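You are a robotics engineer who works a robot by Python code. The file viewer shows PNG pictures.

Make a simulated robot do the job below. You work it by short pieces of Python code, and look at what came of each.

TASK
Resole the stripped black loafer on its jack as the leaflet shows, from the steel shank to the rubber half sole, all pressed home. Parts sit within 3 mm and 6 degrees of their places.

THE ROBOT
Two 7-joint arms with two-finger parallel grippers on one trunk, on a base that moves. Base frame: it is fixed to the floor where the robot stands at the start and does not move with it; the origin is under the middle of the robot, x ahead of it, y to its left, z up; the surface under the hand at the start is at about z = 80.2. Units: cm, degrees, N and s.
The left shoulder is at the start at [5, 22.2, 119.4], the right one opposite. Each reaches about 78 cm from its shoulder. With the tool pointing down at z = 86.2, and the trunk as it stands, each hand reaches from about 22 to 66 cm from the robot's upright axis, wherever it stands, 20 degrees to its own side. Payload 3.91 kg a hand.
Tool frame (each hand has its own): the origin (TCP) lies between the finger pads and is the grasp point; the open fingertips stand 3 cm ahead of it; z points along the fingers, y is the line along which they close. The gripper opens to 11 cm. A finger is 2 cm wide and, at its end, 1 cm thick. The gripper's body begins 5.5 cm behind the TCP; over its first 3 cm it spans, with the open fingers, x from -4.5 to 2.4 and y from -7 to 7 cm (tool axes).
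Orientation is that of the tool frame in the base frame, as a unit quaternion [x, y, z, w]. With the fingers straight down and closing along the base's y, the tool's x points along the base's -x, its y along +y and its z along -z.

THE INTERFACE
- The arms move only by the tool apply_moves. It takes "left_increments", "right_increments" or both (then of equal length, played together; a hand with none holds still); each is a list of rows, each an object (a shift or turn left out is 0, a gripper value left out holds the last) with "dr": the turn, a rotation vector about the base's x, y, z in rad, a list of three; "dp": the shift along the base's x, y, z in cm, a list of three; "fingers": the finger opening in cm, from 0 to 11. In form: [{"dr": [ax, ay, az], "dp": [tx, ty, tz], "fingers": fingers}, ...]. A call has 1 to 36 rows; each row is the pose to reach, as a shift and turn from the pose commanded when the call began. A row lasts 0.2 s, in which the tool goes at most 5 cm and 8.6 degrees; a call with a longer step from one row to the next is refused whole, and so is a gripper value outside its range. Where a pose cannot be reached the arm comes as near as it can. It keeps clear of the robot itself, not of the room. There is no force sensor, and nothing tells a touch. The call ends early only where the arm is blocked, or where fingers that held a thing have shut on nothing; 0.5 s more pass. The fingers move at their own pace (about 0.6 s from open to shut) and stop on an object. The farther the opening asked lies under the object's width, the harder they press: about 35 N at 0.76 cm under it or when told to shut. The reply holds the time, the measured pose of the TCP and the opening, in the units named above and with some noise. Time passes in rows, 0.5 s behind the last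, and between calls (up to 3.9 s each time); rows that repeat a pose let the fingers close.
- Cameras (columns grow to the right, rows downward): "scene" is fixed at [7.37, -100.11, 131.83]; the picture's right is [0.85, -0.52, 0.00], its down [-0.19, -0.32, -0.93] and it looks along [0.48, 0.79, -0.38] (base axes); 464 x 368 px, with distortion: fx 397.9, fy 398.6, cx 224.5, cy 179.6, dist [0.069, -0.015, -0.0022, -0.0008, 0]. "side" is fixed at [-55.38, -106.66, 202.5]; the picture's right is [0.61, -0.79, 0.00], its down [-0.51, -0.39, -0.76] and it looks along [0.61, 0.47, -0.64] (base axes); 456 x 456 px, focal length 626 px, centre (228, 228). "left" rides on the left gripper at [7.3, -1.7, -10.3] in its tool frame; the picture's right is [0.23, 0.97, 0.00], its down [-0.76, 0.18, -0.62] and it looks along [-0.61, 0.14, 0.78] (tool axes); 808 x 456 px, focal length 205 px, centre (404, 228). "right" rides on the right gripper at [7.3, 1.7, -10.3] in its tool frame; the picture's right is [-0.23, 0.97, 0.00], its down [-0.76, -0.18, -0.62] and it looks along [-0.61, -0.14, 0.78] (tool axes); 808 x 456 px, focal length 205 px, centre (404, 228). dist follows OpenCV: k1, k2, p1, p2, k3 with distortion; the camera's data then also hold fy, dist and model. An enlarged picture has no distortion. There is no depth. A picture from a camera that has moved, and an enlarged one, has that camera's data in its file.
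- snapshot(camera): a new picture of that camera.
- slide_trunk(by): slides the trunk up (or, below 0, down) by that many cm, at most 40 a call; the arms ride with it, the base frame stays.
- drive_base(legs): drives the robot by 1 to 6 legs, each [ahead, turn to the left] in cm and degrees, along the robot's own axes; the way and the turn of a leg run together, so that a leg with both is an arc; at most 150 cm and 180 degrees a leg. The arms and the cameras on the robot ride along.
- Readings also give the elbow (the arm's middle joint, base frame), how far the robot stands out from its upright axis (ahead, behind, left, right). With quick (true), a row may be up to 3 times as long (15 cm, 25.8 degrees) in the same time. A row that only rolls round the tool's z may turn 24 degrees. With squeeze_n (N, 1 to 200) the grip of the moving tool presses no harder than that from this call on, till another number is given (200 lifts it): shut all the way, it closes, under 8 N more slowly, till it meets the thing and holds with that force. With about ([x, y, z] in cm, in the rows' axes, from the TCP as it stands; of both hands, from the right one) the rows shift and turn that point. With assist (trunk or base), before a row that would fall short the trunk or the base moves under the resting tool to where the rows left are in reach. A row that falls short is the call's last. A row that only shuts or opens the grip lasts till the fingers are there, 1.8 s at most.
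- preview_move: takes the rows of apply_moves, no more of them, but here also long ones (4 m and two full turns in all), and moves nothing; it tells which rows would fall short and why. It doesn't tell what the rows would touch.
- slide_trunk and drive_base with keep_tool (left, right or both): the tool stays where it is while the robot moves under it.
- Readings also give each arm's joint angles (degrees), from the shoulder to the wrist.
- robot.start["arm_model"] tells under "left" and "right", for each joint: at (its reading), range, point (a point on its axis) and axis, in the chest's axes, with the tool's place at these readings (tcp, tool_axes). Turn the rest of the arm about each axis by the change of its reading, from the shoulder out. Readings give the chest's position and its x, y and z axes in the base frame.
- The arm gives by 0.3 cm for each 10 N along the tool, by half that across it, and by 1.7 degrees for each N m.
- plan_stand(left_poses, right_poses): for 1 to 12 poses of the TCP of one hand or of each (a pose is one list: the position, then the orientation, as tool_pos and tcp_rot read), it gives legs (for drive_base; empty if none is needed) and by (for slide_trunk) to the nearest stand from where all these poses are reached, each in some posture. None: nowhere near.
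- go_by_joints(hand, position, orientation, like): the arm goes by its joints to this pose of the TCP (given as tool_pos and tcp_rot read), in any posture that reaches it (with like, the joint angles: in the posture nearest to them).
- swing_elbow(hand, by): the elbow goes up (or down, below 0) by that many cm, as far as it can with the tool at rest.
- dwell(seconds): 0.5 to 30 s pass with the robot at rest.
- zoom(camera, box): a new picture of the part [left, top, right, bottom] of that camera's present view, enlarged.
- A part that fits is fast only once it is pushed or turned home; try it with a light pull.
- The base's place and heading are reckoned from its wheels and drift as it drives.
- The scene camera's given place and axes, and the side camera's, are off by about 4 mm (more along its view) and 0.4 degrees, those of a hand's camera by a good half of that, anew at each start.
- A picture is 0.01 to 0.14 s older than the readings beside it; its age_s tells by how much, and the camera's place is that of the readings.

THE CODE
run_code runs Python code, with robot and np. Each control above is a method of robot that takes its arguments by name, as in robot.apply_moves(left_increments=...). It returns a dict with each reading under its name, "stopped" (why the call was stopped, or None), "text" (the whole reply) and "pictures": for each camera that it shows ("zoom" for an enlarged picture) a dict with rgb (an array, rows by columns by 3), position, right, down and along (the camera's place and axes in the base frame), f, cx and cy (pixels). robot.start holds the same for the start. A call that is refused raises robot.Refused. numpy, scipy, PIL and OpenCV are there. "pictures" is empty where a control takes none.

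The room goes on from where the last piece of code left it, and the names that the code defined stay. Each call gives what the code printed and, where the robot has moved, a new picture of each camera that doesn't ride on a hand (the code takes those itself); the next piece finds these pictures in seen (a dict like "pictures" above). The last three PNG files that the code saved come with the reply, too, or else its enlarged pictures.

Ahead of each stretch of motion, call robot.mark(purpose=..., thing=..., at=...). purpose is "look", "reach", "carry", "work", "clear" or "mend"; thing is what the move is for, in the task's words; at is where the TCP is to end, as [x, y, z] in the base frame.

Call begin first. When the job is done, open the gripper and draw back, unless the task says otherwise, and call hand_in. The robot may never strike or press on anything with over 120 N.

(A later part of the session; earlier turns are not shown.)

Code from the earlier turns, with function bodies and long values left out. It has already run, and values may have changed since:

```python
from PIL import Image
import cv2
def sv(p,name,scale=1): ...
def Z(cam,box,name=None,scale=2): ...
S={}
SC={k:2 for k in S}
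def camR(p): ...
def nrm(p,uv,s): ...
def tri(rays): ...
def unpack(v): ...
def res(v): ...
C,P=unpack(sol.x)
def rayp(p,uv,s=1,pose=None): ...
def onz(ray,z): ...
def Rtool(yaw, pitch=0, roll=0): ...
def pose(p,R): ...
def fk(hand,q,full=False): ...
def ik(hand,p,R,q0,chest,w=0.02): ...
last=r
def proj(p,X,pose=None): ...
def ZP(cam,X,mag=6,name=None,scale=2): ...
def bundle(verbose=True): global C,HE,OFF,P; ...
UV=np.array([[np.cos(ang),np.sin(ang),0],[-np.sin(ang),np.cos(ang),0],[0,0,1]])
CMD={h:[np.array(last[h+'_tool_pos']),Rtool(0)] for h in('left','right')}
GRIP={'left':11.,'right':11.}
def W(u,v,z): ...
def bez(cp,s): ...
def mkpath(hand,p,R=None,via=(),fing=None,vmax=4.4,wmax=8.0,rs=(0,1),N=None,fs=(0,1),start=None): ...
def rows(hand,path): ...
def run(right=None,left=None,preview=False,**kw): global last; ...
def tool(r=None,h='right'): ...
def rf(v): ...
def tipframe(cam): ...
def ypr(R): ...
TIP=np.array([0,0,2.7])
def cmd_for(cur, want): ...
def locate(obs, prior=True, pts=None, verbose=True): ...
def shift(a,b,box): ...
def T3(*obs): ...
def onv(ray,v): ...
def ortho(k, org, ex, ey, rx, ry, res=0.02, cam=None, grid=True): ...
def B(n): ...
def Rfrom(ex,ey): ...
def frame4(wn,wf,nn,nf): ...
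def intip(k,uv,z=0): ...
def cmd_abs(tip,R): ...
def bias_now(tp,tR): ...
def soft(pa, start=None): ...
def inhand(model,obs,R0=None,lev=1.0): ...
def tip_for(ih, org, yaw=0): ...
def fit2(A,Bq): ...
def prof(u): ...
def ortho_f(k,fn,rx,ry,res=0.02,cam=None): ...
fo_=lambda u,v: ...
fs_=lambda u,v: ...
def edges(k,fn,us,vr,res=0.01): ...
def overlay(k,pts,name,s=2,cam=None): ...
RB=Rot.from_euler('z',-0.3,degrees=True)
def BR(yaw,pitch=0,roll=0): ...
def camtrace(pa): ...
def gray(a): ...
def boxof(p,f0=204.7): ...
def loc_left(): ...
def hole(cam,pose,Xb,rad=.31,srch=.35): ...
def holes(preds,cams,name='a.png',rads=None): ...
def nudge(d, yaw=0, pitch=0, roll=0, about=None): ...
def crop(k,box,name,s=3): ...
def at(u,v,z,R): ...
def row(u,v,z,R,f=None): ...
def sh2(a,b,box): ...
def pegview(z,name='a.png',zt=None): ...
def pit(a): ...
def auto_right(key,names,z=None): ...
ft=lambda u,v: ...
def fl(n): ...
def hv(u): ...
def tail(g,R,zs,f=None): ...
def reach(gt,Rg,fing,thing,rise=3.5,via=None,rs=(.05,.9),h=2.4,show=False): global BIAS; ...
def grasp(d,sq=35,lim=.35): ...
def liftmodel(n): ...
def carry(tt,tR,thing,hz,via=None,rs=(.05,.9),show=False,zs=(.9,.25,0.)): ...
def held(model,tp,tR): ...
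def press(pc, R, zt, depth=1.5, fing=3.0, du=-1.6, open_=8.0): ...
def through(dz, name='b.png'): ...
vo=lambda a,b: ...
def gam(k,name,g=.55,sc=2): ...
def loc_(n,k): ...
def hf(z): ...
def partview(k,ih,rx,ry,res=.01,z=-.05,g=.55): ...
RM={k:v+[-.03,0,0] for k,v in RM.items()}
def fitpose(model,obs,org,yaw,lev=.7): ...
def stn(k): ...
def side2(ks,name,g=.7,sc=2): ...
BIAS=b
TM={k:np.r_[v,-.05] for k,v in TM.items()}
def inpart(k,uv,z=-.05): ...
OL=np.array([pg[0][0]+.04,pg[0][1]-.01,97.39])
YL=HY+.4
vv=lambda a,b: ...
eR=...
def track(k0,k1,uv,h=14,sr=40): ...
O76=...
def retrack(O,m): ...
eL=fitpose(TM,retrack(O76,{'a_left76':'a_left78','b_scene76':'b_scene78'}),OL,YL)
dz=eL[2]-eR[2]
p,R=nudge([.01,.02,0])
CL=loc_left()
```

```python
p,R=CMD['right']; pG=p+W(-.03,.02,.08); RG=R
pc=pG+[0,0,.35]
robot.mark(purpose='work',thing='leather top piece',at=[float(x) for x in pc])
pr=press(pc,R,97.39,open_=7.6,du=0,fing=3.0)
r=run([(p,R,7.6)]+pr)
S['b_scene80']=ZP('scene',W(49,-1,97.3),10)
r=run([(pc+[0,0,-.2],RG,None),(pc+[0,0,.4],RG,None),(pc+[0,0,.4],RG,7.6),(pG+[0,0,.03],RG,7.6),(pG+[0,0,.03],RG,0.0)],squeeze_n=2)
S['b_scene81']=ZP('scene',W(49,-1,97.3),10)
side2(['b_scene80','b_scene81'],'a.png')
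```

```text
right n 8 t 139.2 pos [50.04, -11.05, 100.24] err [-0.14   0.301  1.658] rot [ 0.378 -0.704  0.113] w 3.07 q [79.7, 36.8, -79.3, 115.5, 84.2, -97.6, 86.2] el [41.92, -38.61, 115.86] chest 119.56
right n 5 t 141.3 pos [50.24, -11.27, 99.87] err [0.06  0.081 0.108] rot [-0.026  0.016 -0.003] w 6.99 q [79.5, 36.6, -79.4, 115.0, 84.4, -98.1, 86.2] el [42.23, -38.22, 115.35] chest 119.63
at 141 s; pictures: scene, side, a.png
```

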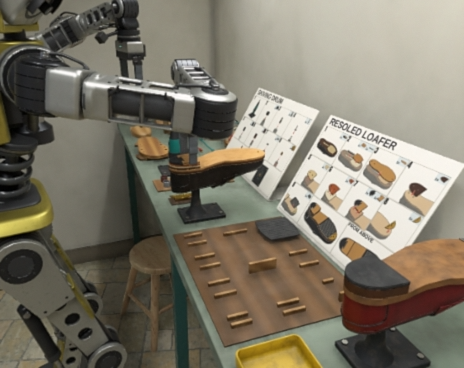

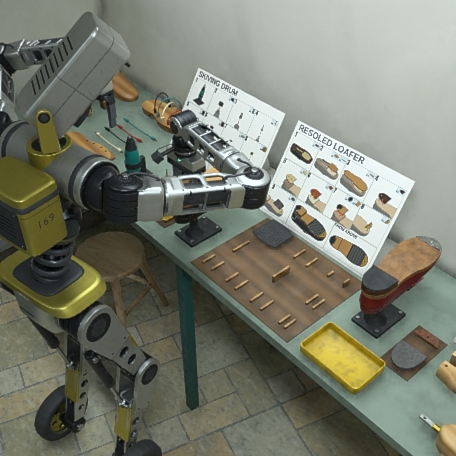

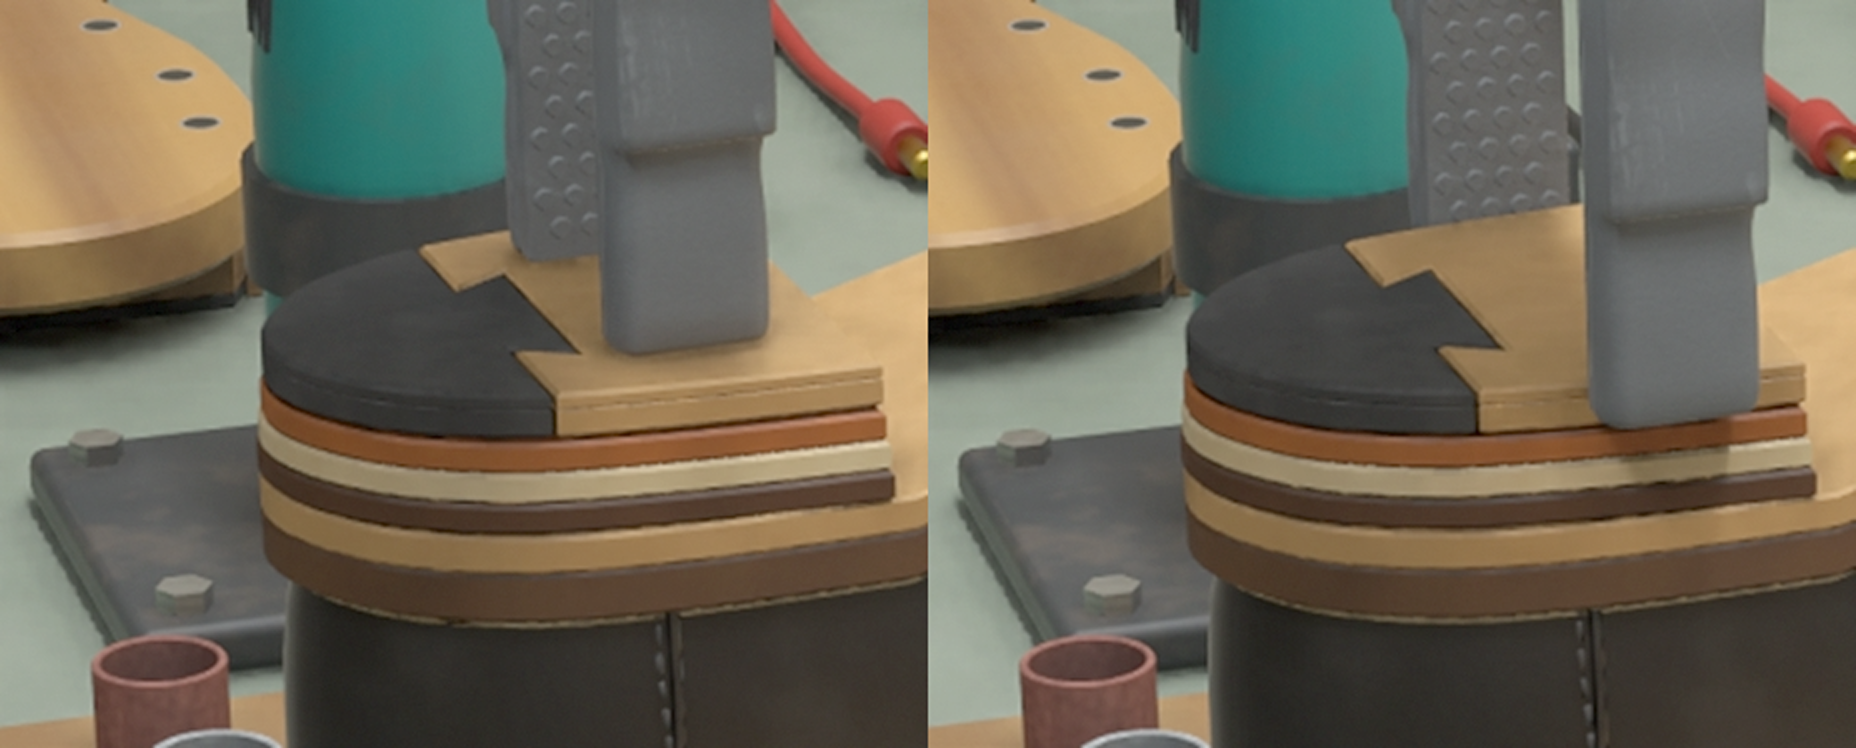

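```python
r=run([(pG+[0,0,.25],RG,None),(pG+[0,0,.4],RG,None)])
S['b_scene82']=ZP('scene',W(49,-1,97.3),10)
side2(['b_scene81','b_scene82'],'a.png')
SC['b_scene81']=2
for n,uv in dict(leather=(875,368),rubber=(330,385),stack=(885,470),upper=(668,620),finger=(680,220)).items(): print(n,np.array(track('b_scene81','b_scene82',uv,10,14))-uv)
S['d_right82']=Z('right',[445,80,525,175],'b.png',2)
C['left82']=loc_left()
S['d_left82']=ZP('left',W(51.8,9.9,81.9),6,'c.png',2)
```

```text
right n 2 t 142.2 pos [50.07, -11.11, 100.24] err [-0.11   0.241  0.108] rot [-0.026  0.016 -0.003] w 6.92 q [79.8, 36.5, -79.1, 115.2, 84.8, -98.4, 86.4] el [42.04, -38.44, 115.47] chest 119.63
leather [7.219 3.527]
rubber [6.713 4.975]
stack [6.505 2.726]
upper [7.703 3.379]
finger [-18.411 -39.167]
left cam 6 [ 0.098  0.808 -0.683] [-1.236  0.097  0.076] max res 3.1
at 146 s; pictures: scene, side, a.png, b.png, c.png
```

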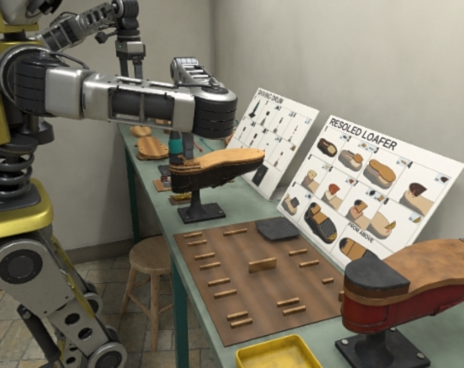

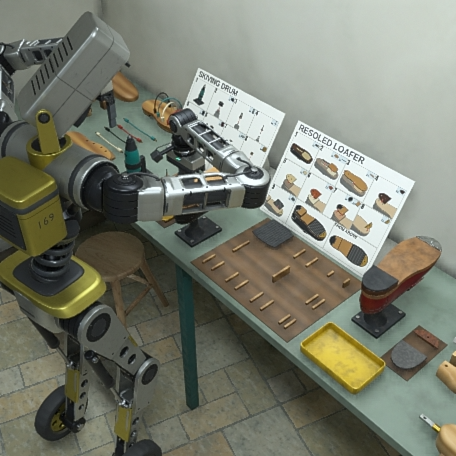

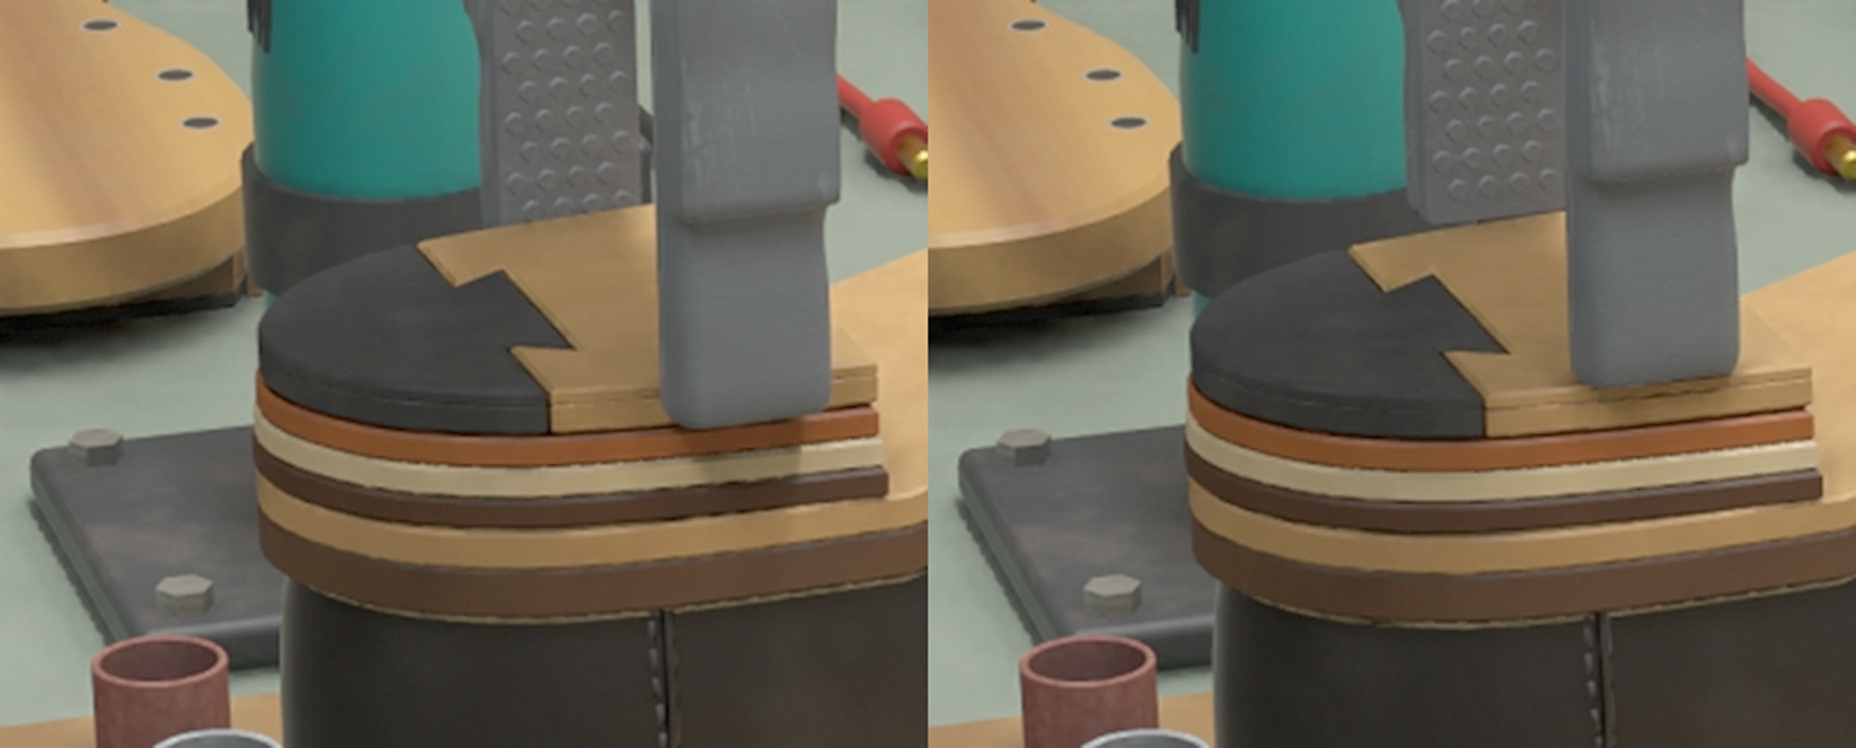

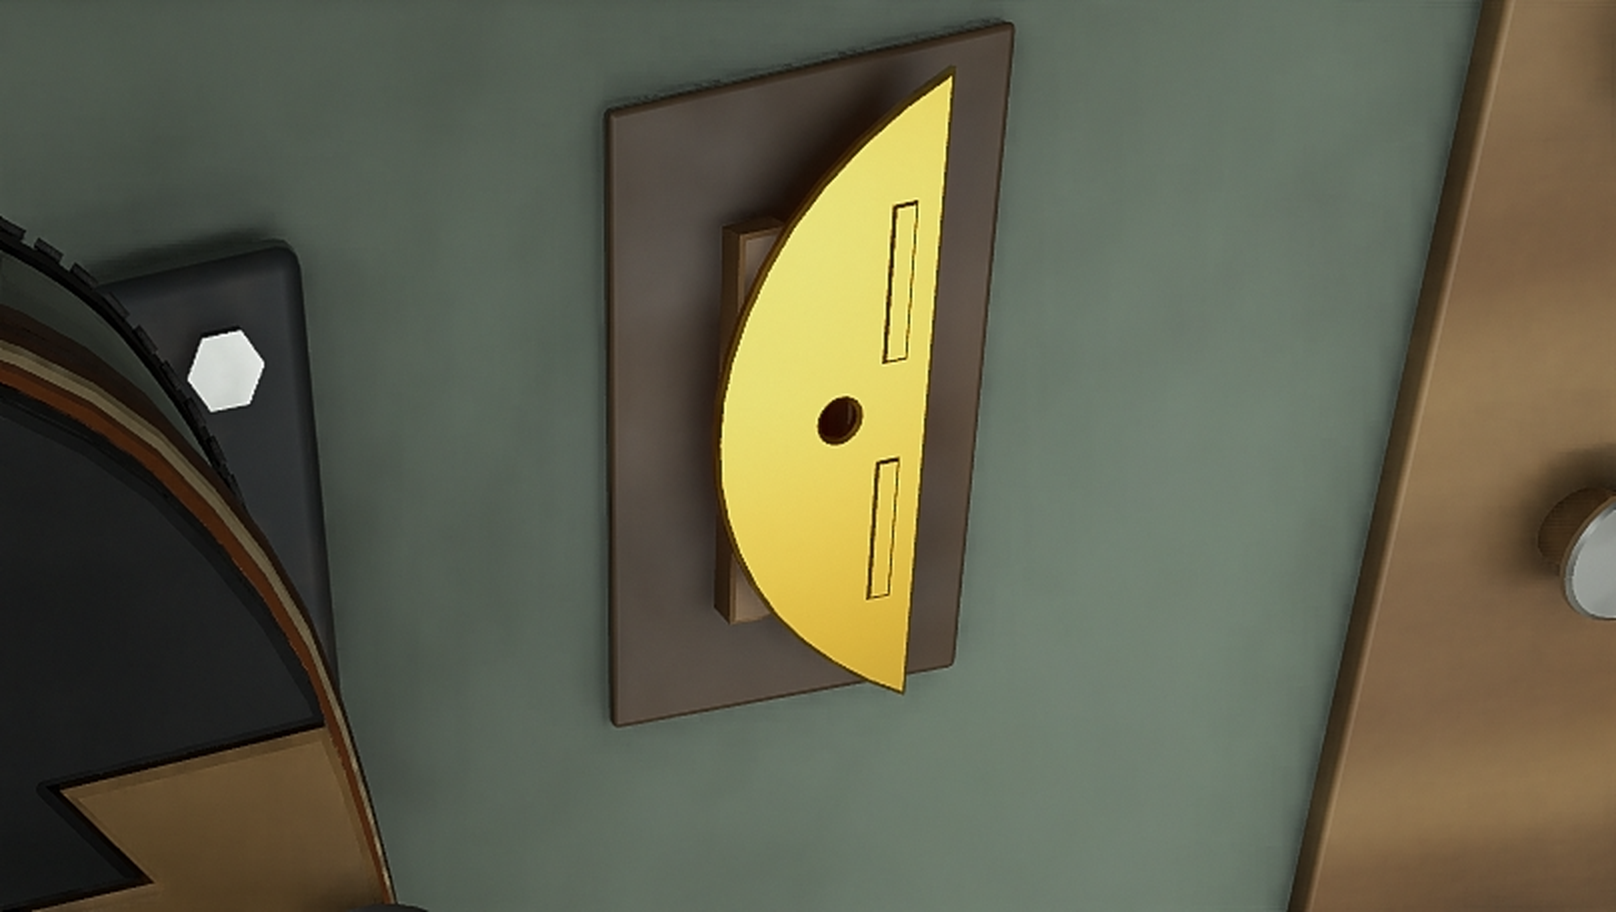

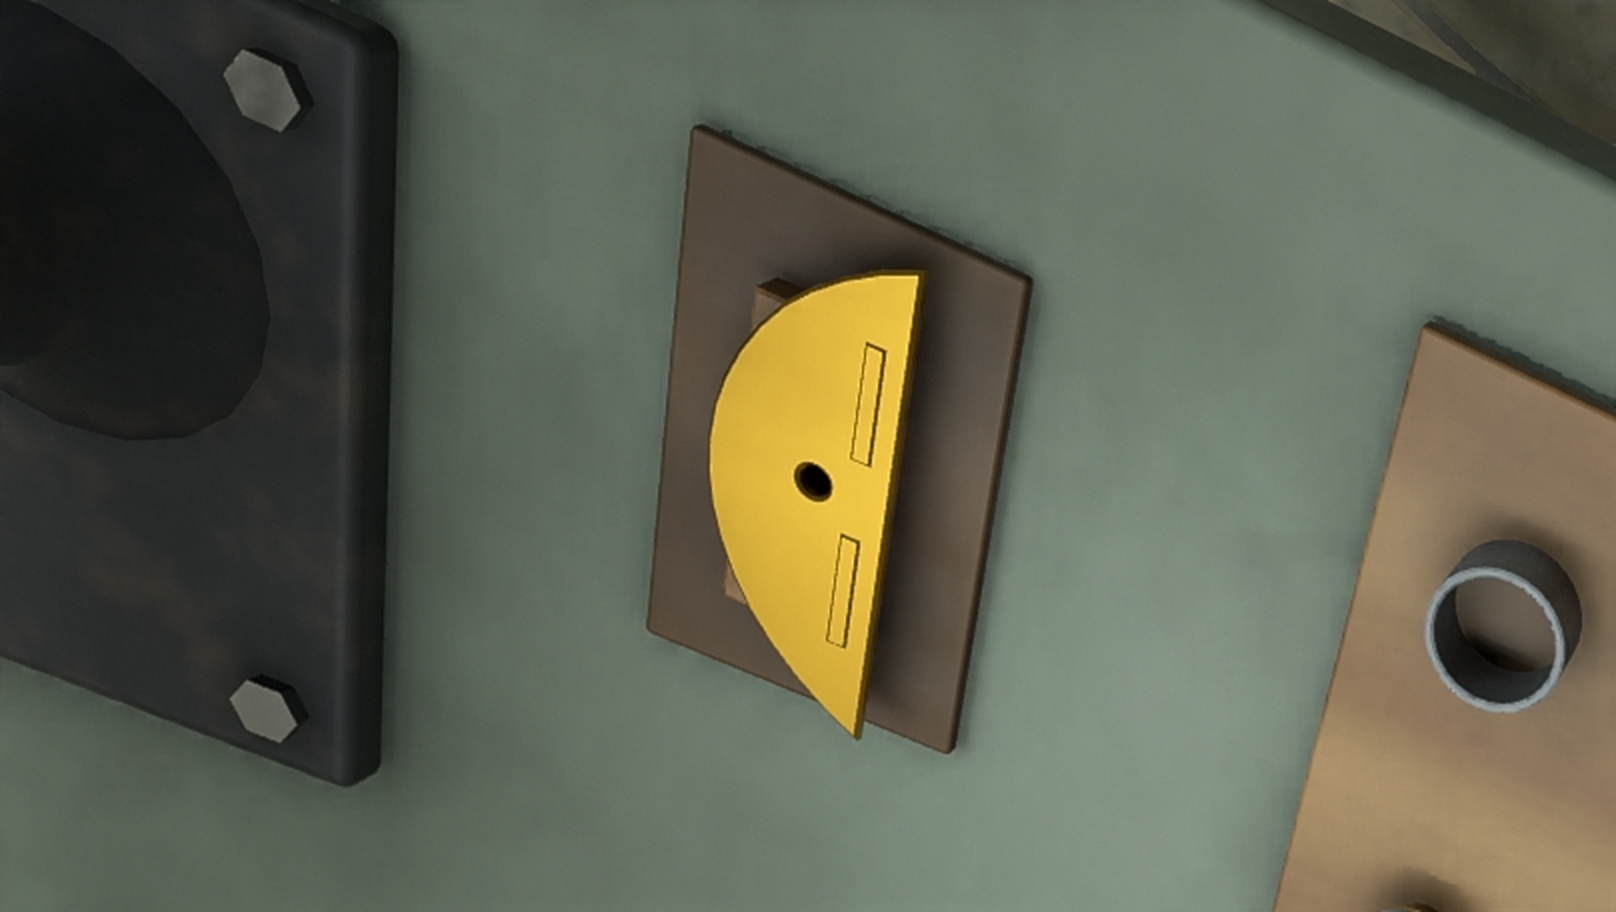

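```python
r=robot.snapshot(camera='right'); print(r['text'][:1500])
S['b_scene83']=ZP('scene',W(49,-1,97.3),10); gam('b_scene83','a.png',.7)
S['b_right83']=Z('right',[295,125,505,243]); gam('b_right83','b.png',.6)
S['e_left83']=Z('left',[0,0,808,456],'c.png',2)
print({k:B(k) for k in P if k.startswith('tp_')})
for n,uv in dict(tp_h=(813,481),tp_n=(922,274),tp_f=(857,740)).items(): print(n,UV@onz(rayp(S['d_left82'],uv,2,C['left82']),B(n)[2]))
```

```text
taken
{'tp_f': array([55.624, 11.138, 81.793]), 'tp_h': array([51.743, 10.011, 81.896]), 'tp_n': array([48.081, 11.128, 81.844])}
tp_h [51.683 10.063 81.896]
tp_n [48.049 11.197 81.844]
tp_f [55.559 11.182 81.793]
at 147 s; pictures: a.png, b.png, c.png
```

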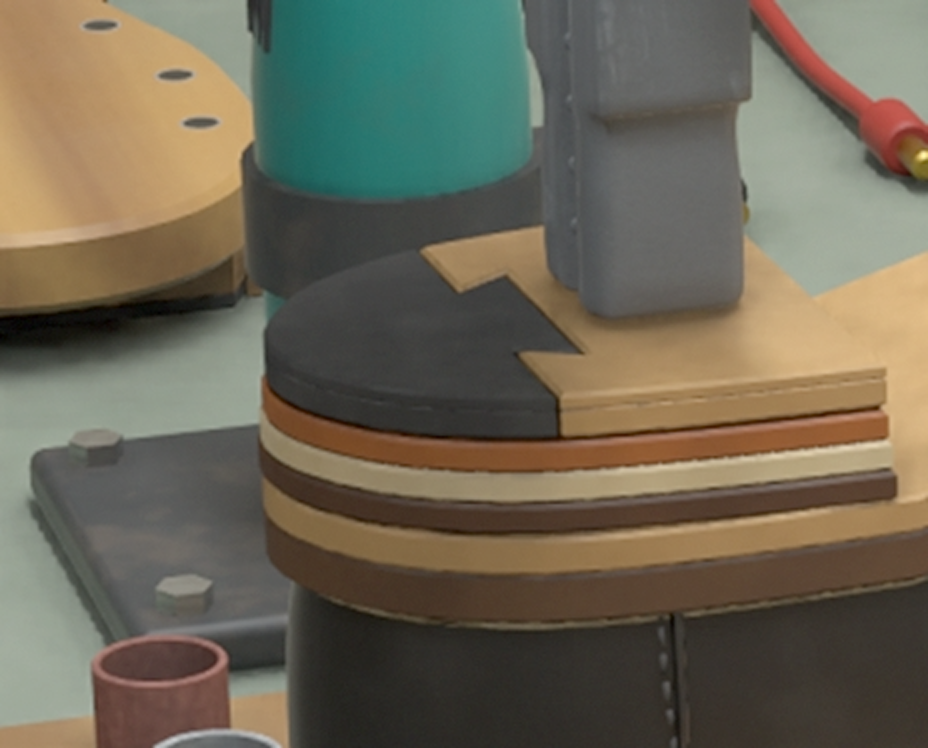

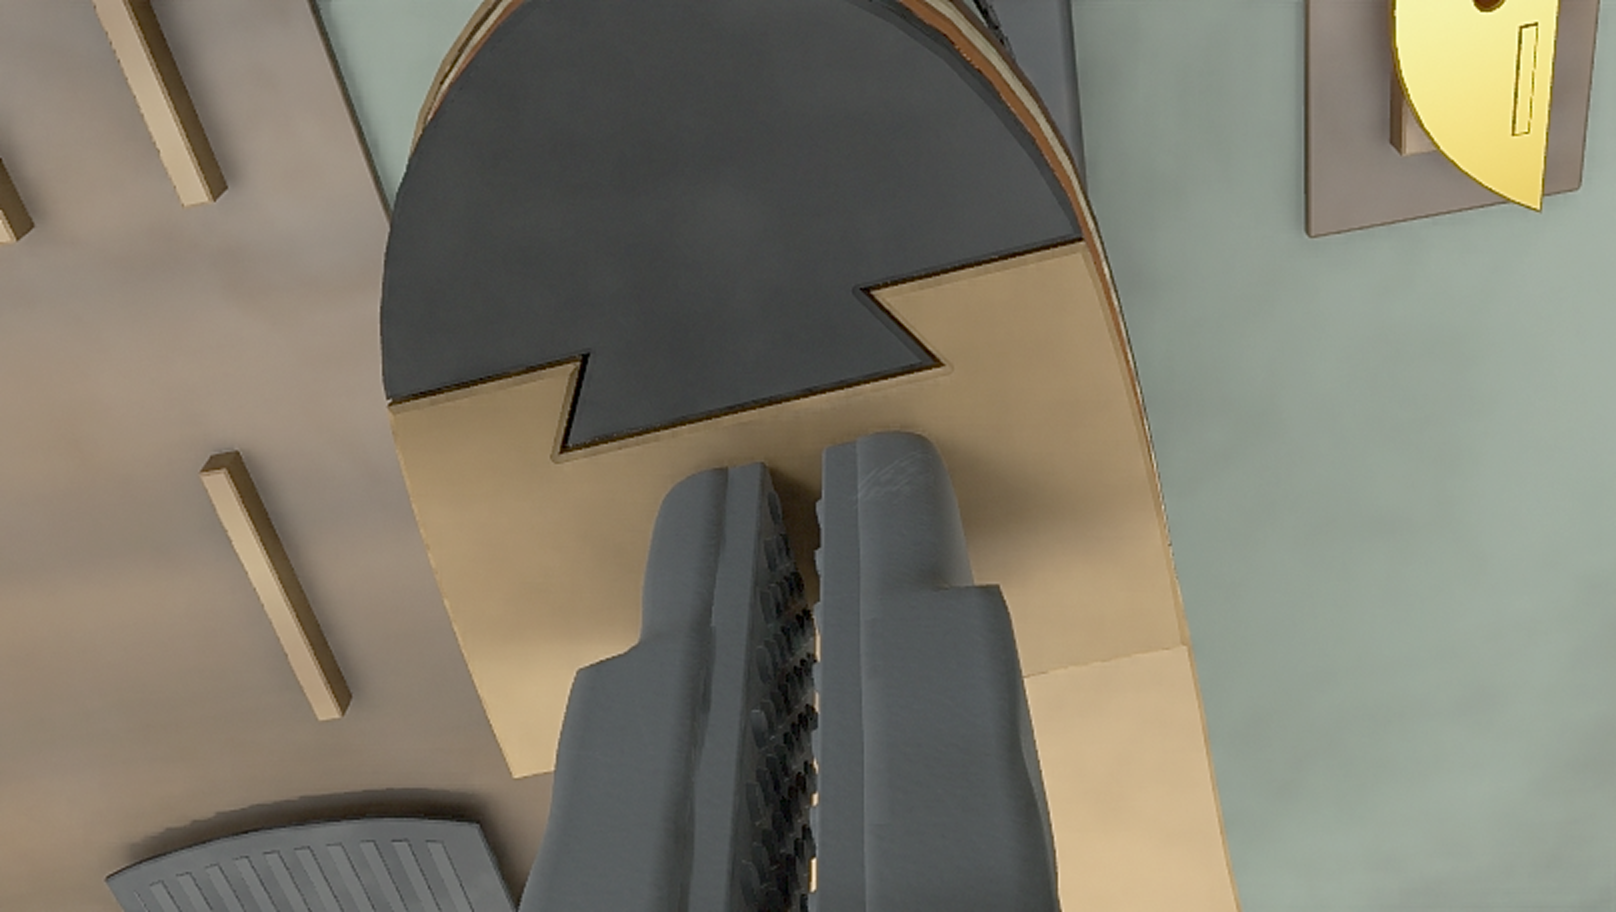

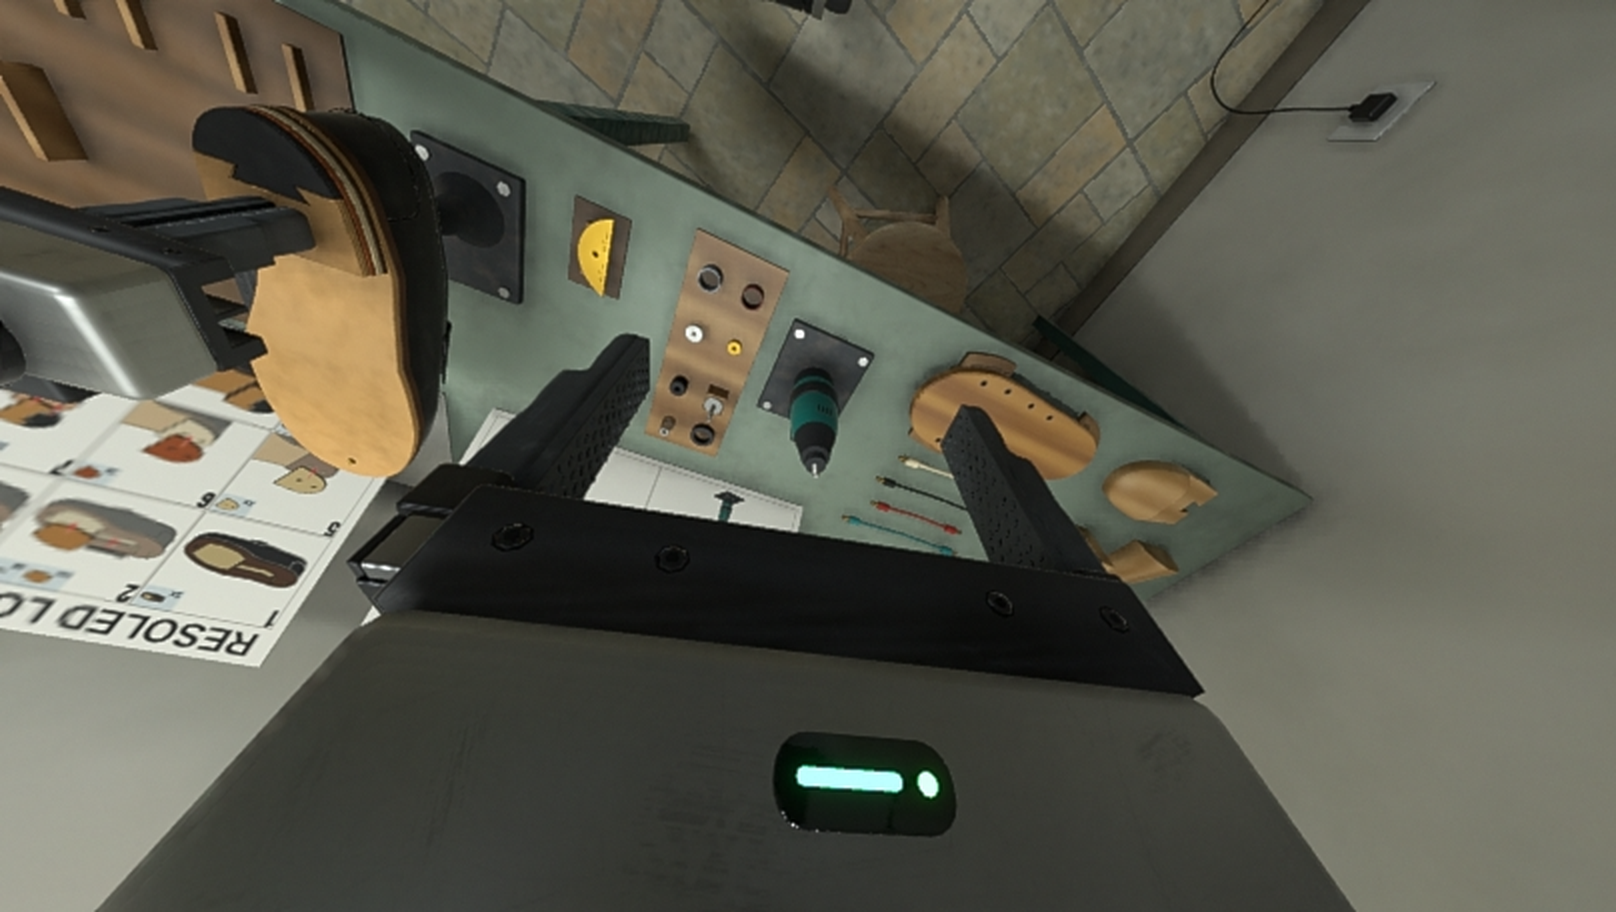

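```python
p,R=CMD['right']; Rt=RB*R; tipn=p+R.apply(TIP)+BIAS+W(-.1,.25,.1)
S['g_scene83']=ZP('scene',tipn+[0,0,13],3.2); S['g_side83']=ZP('side',tipn+[0,0,13],4)
def wire(k,boxes,name,tip=None,Rr=None,sc=2.5,g=.7):
    im=cv2.resize((255*(S[k]['rgb']/255.)**g).astype(np.uint8),None,fx=sc,fy=sc,interpolation=cv2.INTER_CUBIC)
    for (x0,x1,y0,y1,z0,z1),col in boxes:
        c=np.array([[x,y,z] for x in(x0,x1) for y in(y0,y1) for z in(z0,z1)]); uv=proj(S[k],tip+Rr.apply(c-TIP),C[stn(k)])*sc
        for i in range(8):
            for b in(1,2,4):
                if not i&b: cv2.line(im,tuple(int(v) for v in uv[i]),tuple(int(v) for v in uv[i|b]),col,1)
    Image.fromarray(im).save(name)
bx=[((-4.5,2.4,-7,7,-8.5,-5.5),(0,255,255))]
wire('g_scene83',bx,'a.png',tipn,Rt); wire('g_side83',bx,'b.png',tipn,Rt)
ch=(np.array(last['chest position']),0.); print(last['chest position'],[ (k,last[k]) for k in last if 'chest' in k])
q0=np.array(last['right_joint angles'])
for nm,X,y,q7 in(('pickS',[51.8,9.9,81.65],0,10),('placeS',[71.1,-1.56,97.3],90,-90),('pickL',[51.8,11,81.65],-90,80),('placeL',[70,-1.56,97.3],0,0),('hs pick',[70.2,-16,81.55],90,-90),('hs place',[64,-1.3,97.3],180,-170)):
    R=BR(y); q,e,el=ik('right',W(*X)-R.apply(TIP),R,q0+[0,0,0,0,0,0,q7],ch); print(nm,q.round(0),round(e,2),(UV@el).round(0))
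```

```text
[12.43, -0.01, 119.63] [('chest position', [12.43, -0.01, 119.63]), ('chest axes', [[1.0, -0.003, 0.0001], [0.003, 1.0, 0.0], [-0.0001, 0.0, 1.0]])]
pickS [ 70.  14. -96.  89.  71. -79.  89.] 0.0 [ 50. -18. 109.]
placeS [ 92.  23. -94.  61.  93. -87. -40.] 0.0 [ 51. -22. 120.]
pickL [  45.    8.  -64.   87.   44. -101.  165.] 0.0 [ 43. -16.  99.]
placeL [ 92.  25. -95.  66.  93. -87.  52.] 0.0 [ 51. -23. 120.]
hs pick [ 67.  40. -82.  65.  77. -76. -53.] 0.0 [ 47. -31. 111.]
hs place [  94.   31.  -97.   85.   94.  -85. -115.] 0.0 [ 50. -27. 121.]
at 147 s; pictures: a.png, b.png
```

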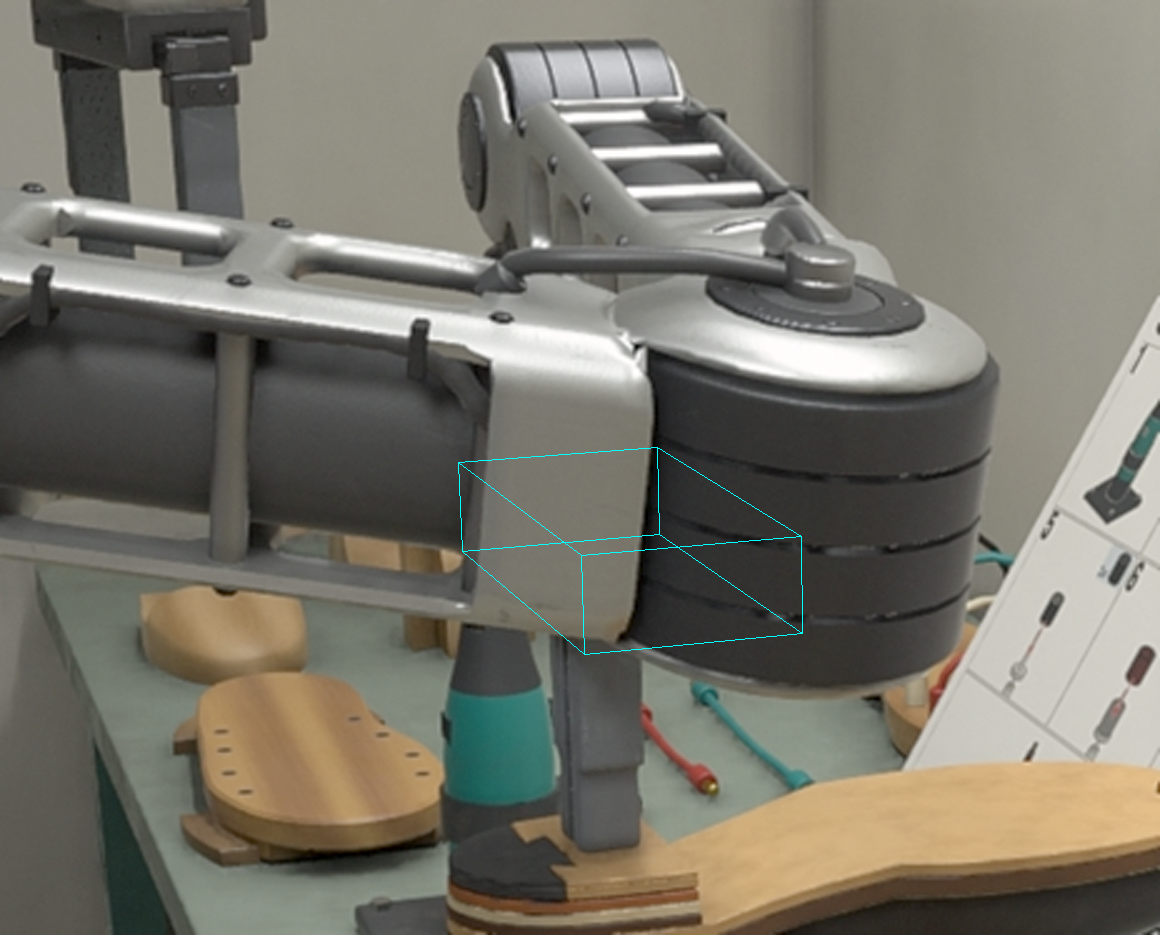

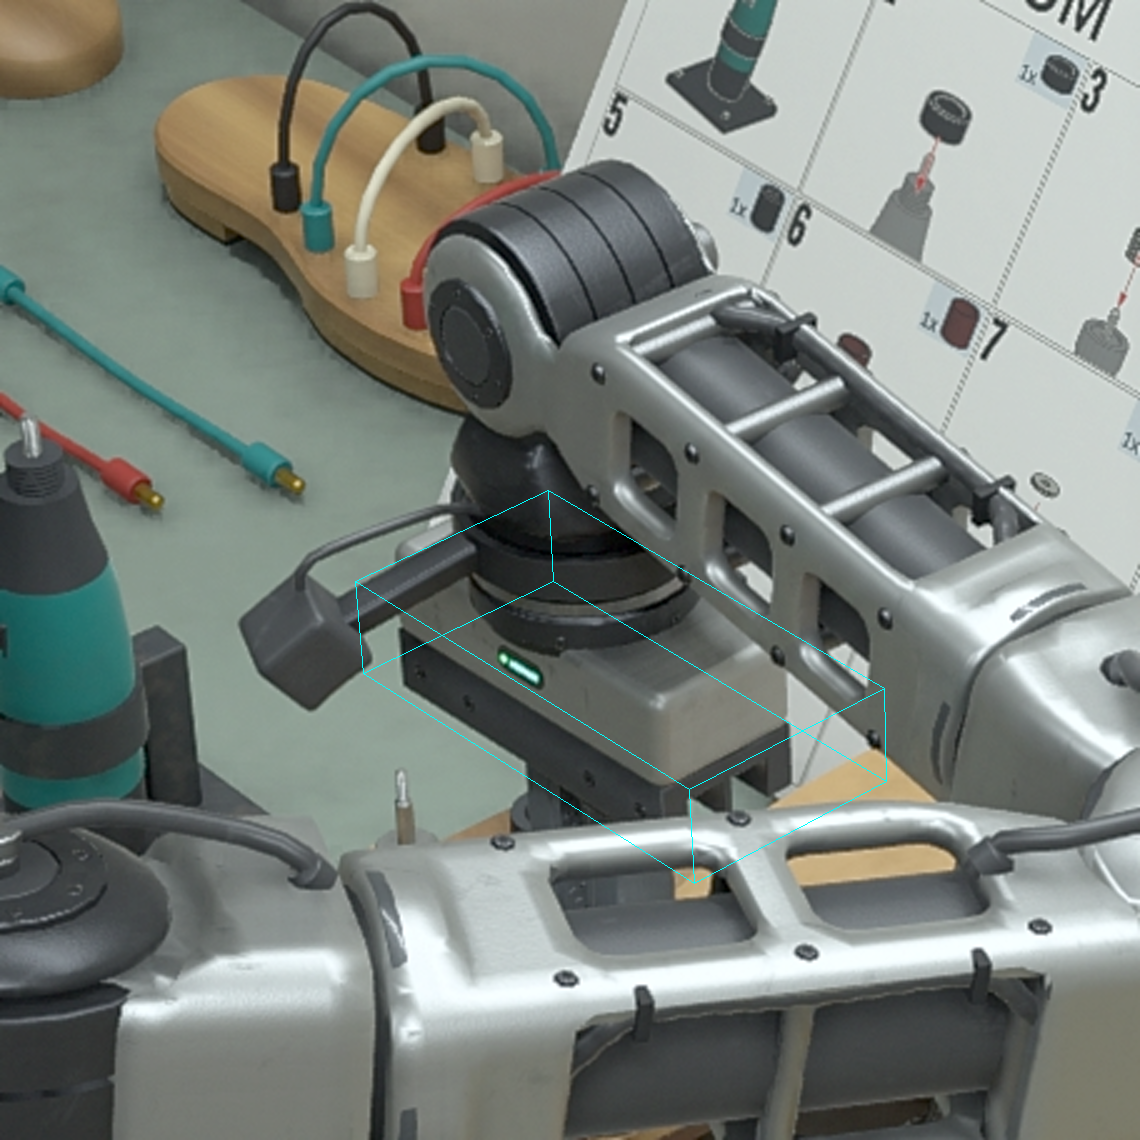

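```python
wire('g_side83',[((-2.4,2.4,-5.7,5.7,-7.5,-5.5),(0,255,255)),((-2.4,2.4,-5.7,5.7,-11,-7.5),(255,255,0))],'b.png',tipn,Rt)
im=ortho('d_left82',[0,0,81.85],[1,0,0],[0,1,0],(47,57),(7.5,12.5),.01); Image.fromarray(im).save('a.png')
gt=W(51.72,9.88,81.66); Rg=BR(0.0)
BM=W(-.12,.22,0); b=BIAS;BIAS=BM;g,R=cmd_abs(gt,Rg);BIAS=b
p0,R0_=CMD['right']; hov=g+W(0,.7,3.5); GRIP['right']=0.5
pa=mkpath('right',hov,R,via=[p0+W(0,0,4.5),p0+W(0,14,6),hov+W(0,2.5,17),hov+W(0,1.5,7)],fing=3.8,fs=(.1,.6))
camtrace(pa)
pv=robot.preview_move(right_increments=rows('right',pa+[(g,R,None)])); print({k:v for k,v in pv.items() if k!='pictures'})
```

```text
[[ 51.4  -0.8  98.7  41.2   0.7 112.9]
 [ 51.4   1.4 100.3  41.2   3.  114.5]
 [ 51.5   5.4 101.4  41.3   6.9 115.6]
 [ 51.6   9.3 100.7  41.4  11.  114.9]
 [ 51.7  11.5  97.4  41.5  13.1 111.6]
 [ 51.8  11.6  93.3  41.6  13.3 107.5]
 [ 51.8  11.1  89.2  41.6  12.8 103.4]
 [ 51.8  10.6  86.5  41.6  12.4 100.7]
 [ 51.8  10.4  85.2  41.6  12.1  99.4]]
{'stopped': None, 'text': 'every row is in reach', 'every row is in reach': ''}
at 147 s; pictures: scene, side, b.png, a.png
```

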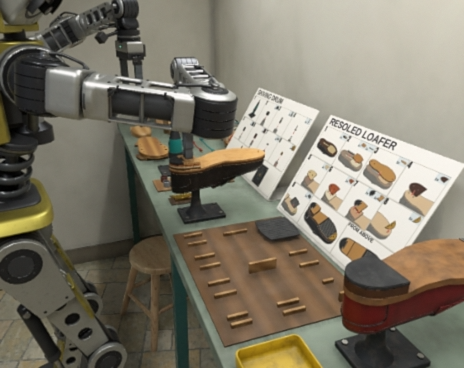

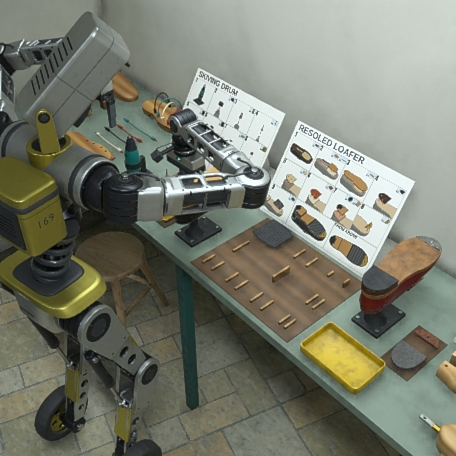

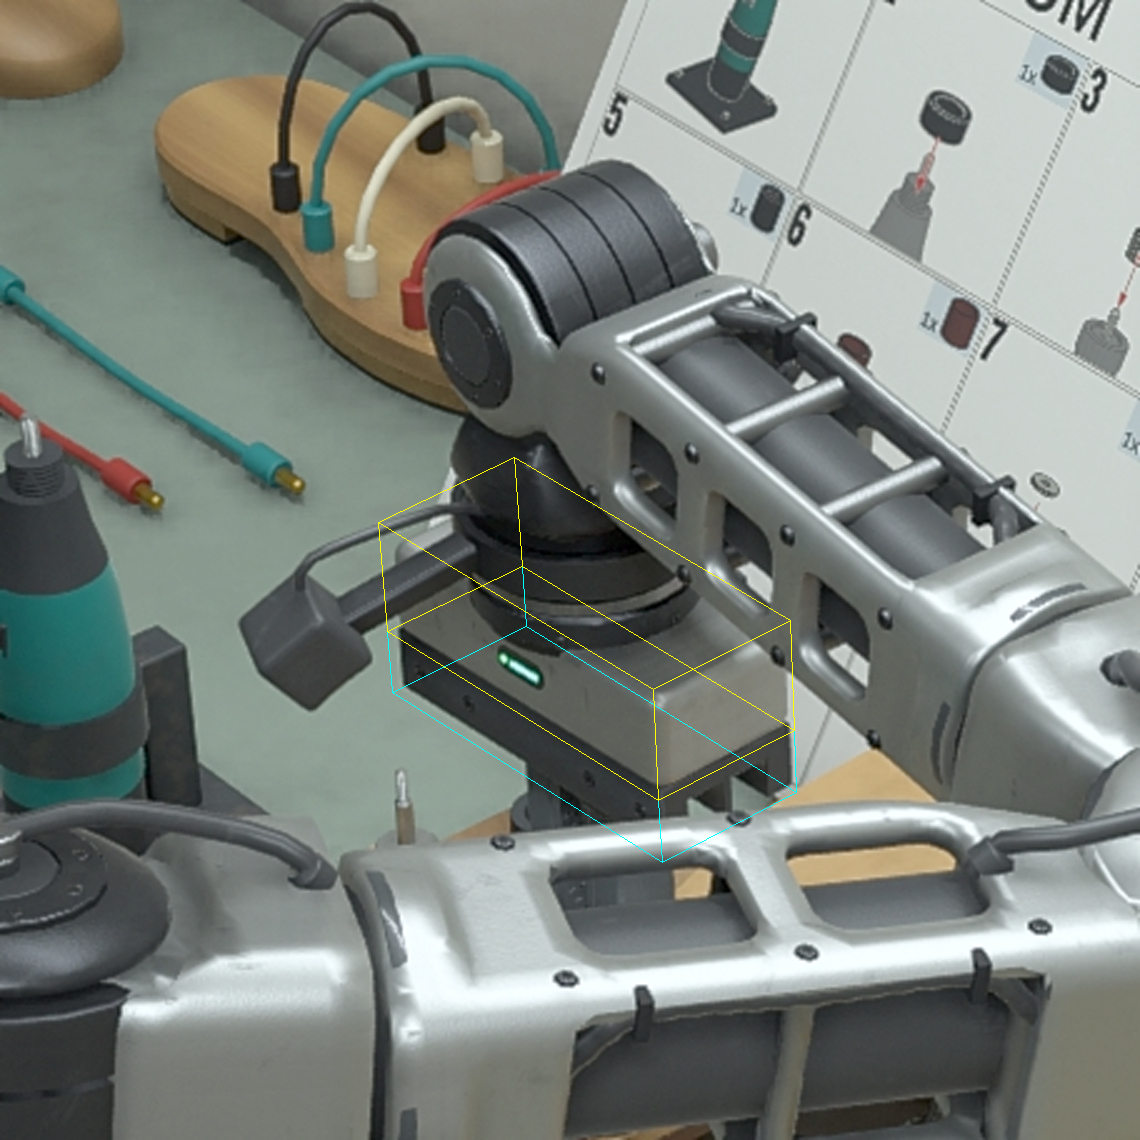

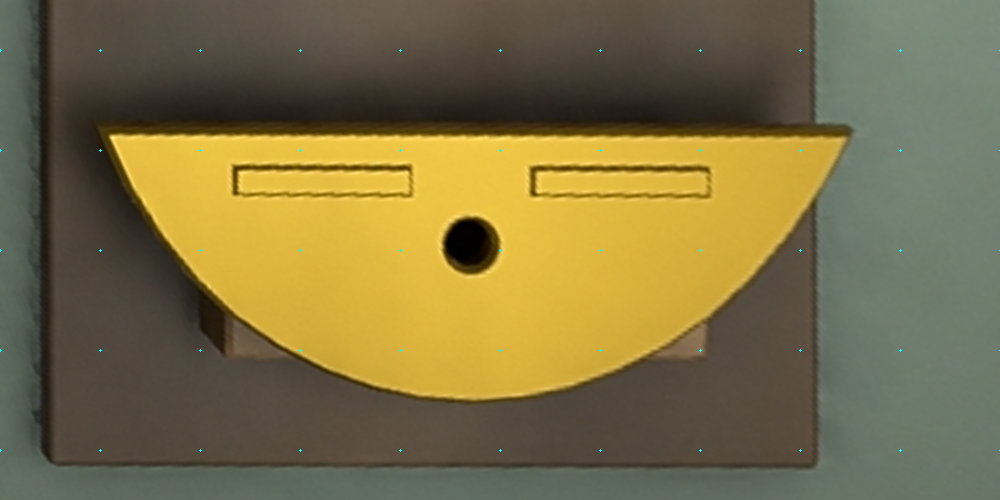

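```python
gt=W(51.72,9.85,81.66); Rg=BR(0.0)
b=BIAS;BIAS=BM;g,R=cmd_abs(gt,Rg);BIAS=b; gP,RP=g,R
hov=g+W(0,.4,2.8)
pa=mkpath('right',hov,R,via=[p0+W(0,0,4.5),p0+W(0,14,6),hov+W(0,2.5,17),hov+W(0,1.5,7)],fing=3.9,fs=(.1,.6),vmax=3.6)
robot.mark(purpose='reach',thing='brass toe plate',at=[float(x) for x in g])
r=run(pa,squeeze_n=25)
S['g_scene84']=ZP('scene',W(52,2,96),3.5); gam('g_scene84','b.png',.7,2.5)
S['b_right84']=Z('right',[250,60,530,218]); gam('b_right84','a.png',.7)
print(UV@np.array(r['right_elbow']))
```

```text
right n 11 t 149.4 pos [53.03, -0.28, 87.23] err [0.23  0.134 0.07 ] rot [ 0.228 -0.022 -0.15 ] w 3.89 q [70.3, 14.6, -91.3, 91.1, 70.9, -84.1, 88.7] el [44.86, -28.07, 109.98] chest 119.65
[ 49.523 -18.649 109.98 ]
at 149 s; pictures: scene, side, b.png, a.png
```

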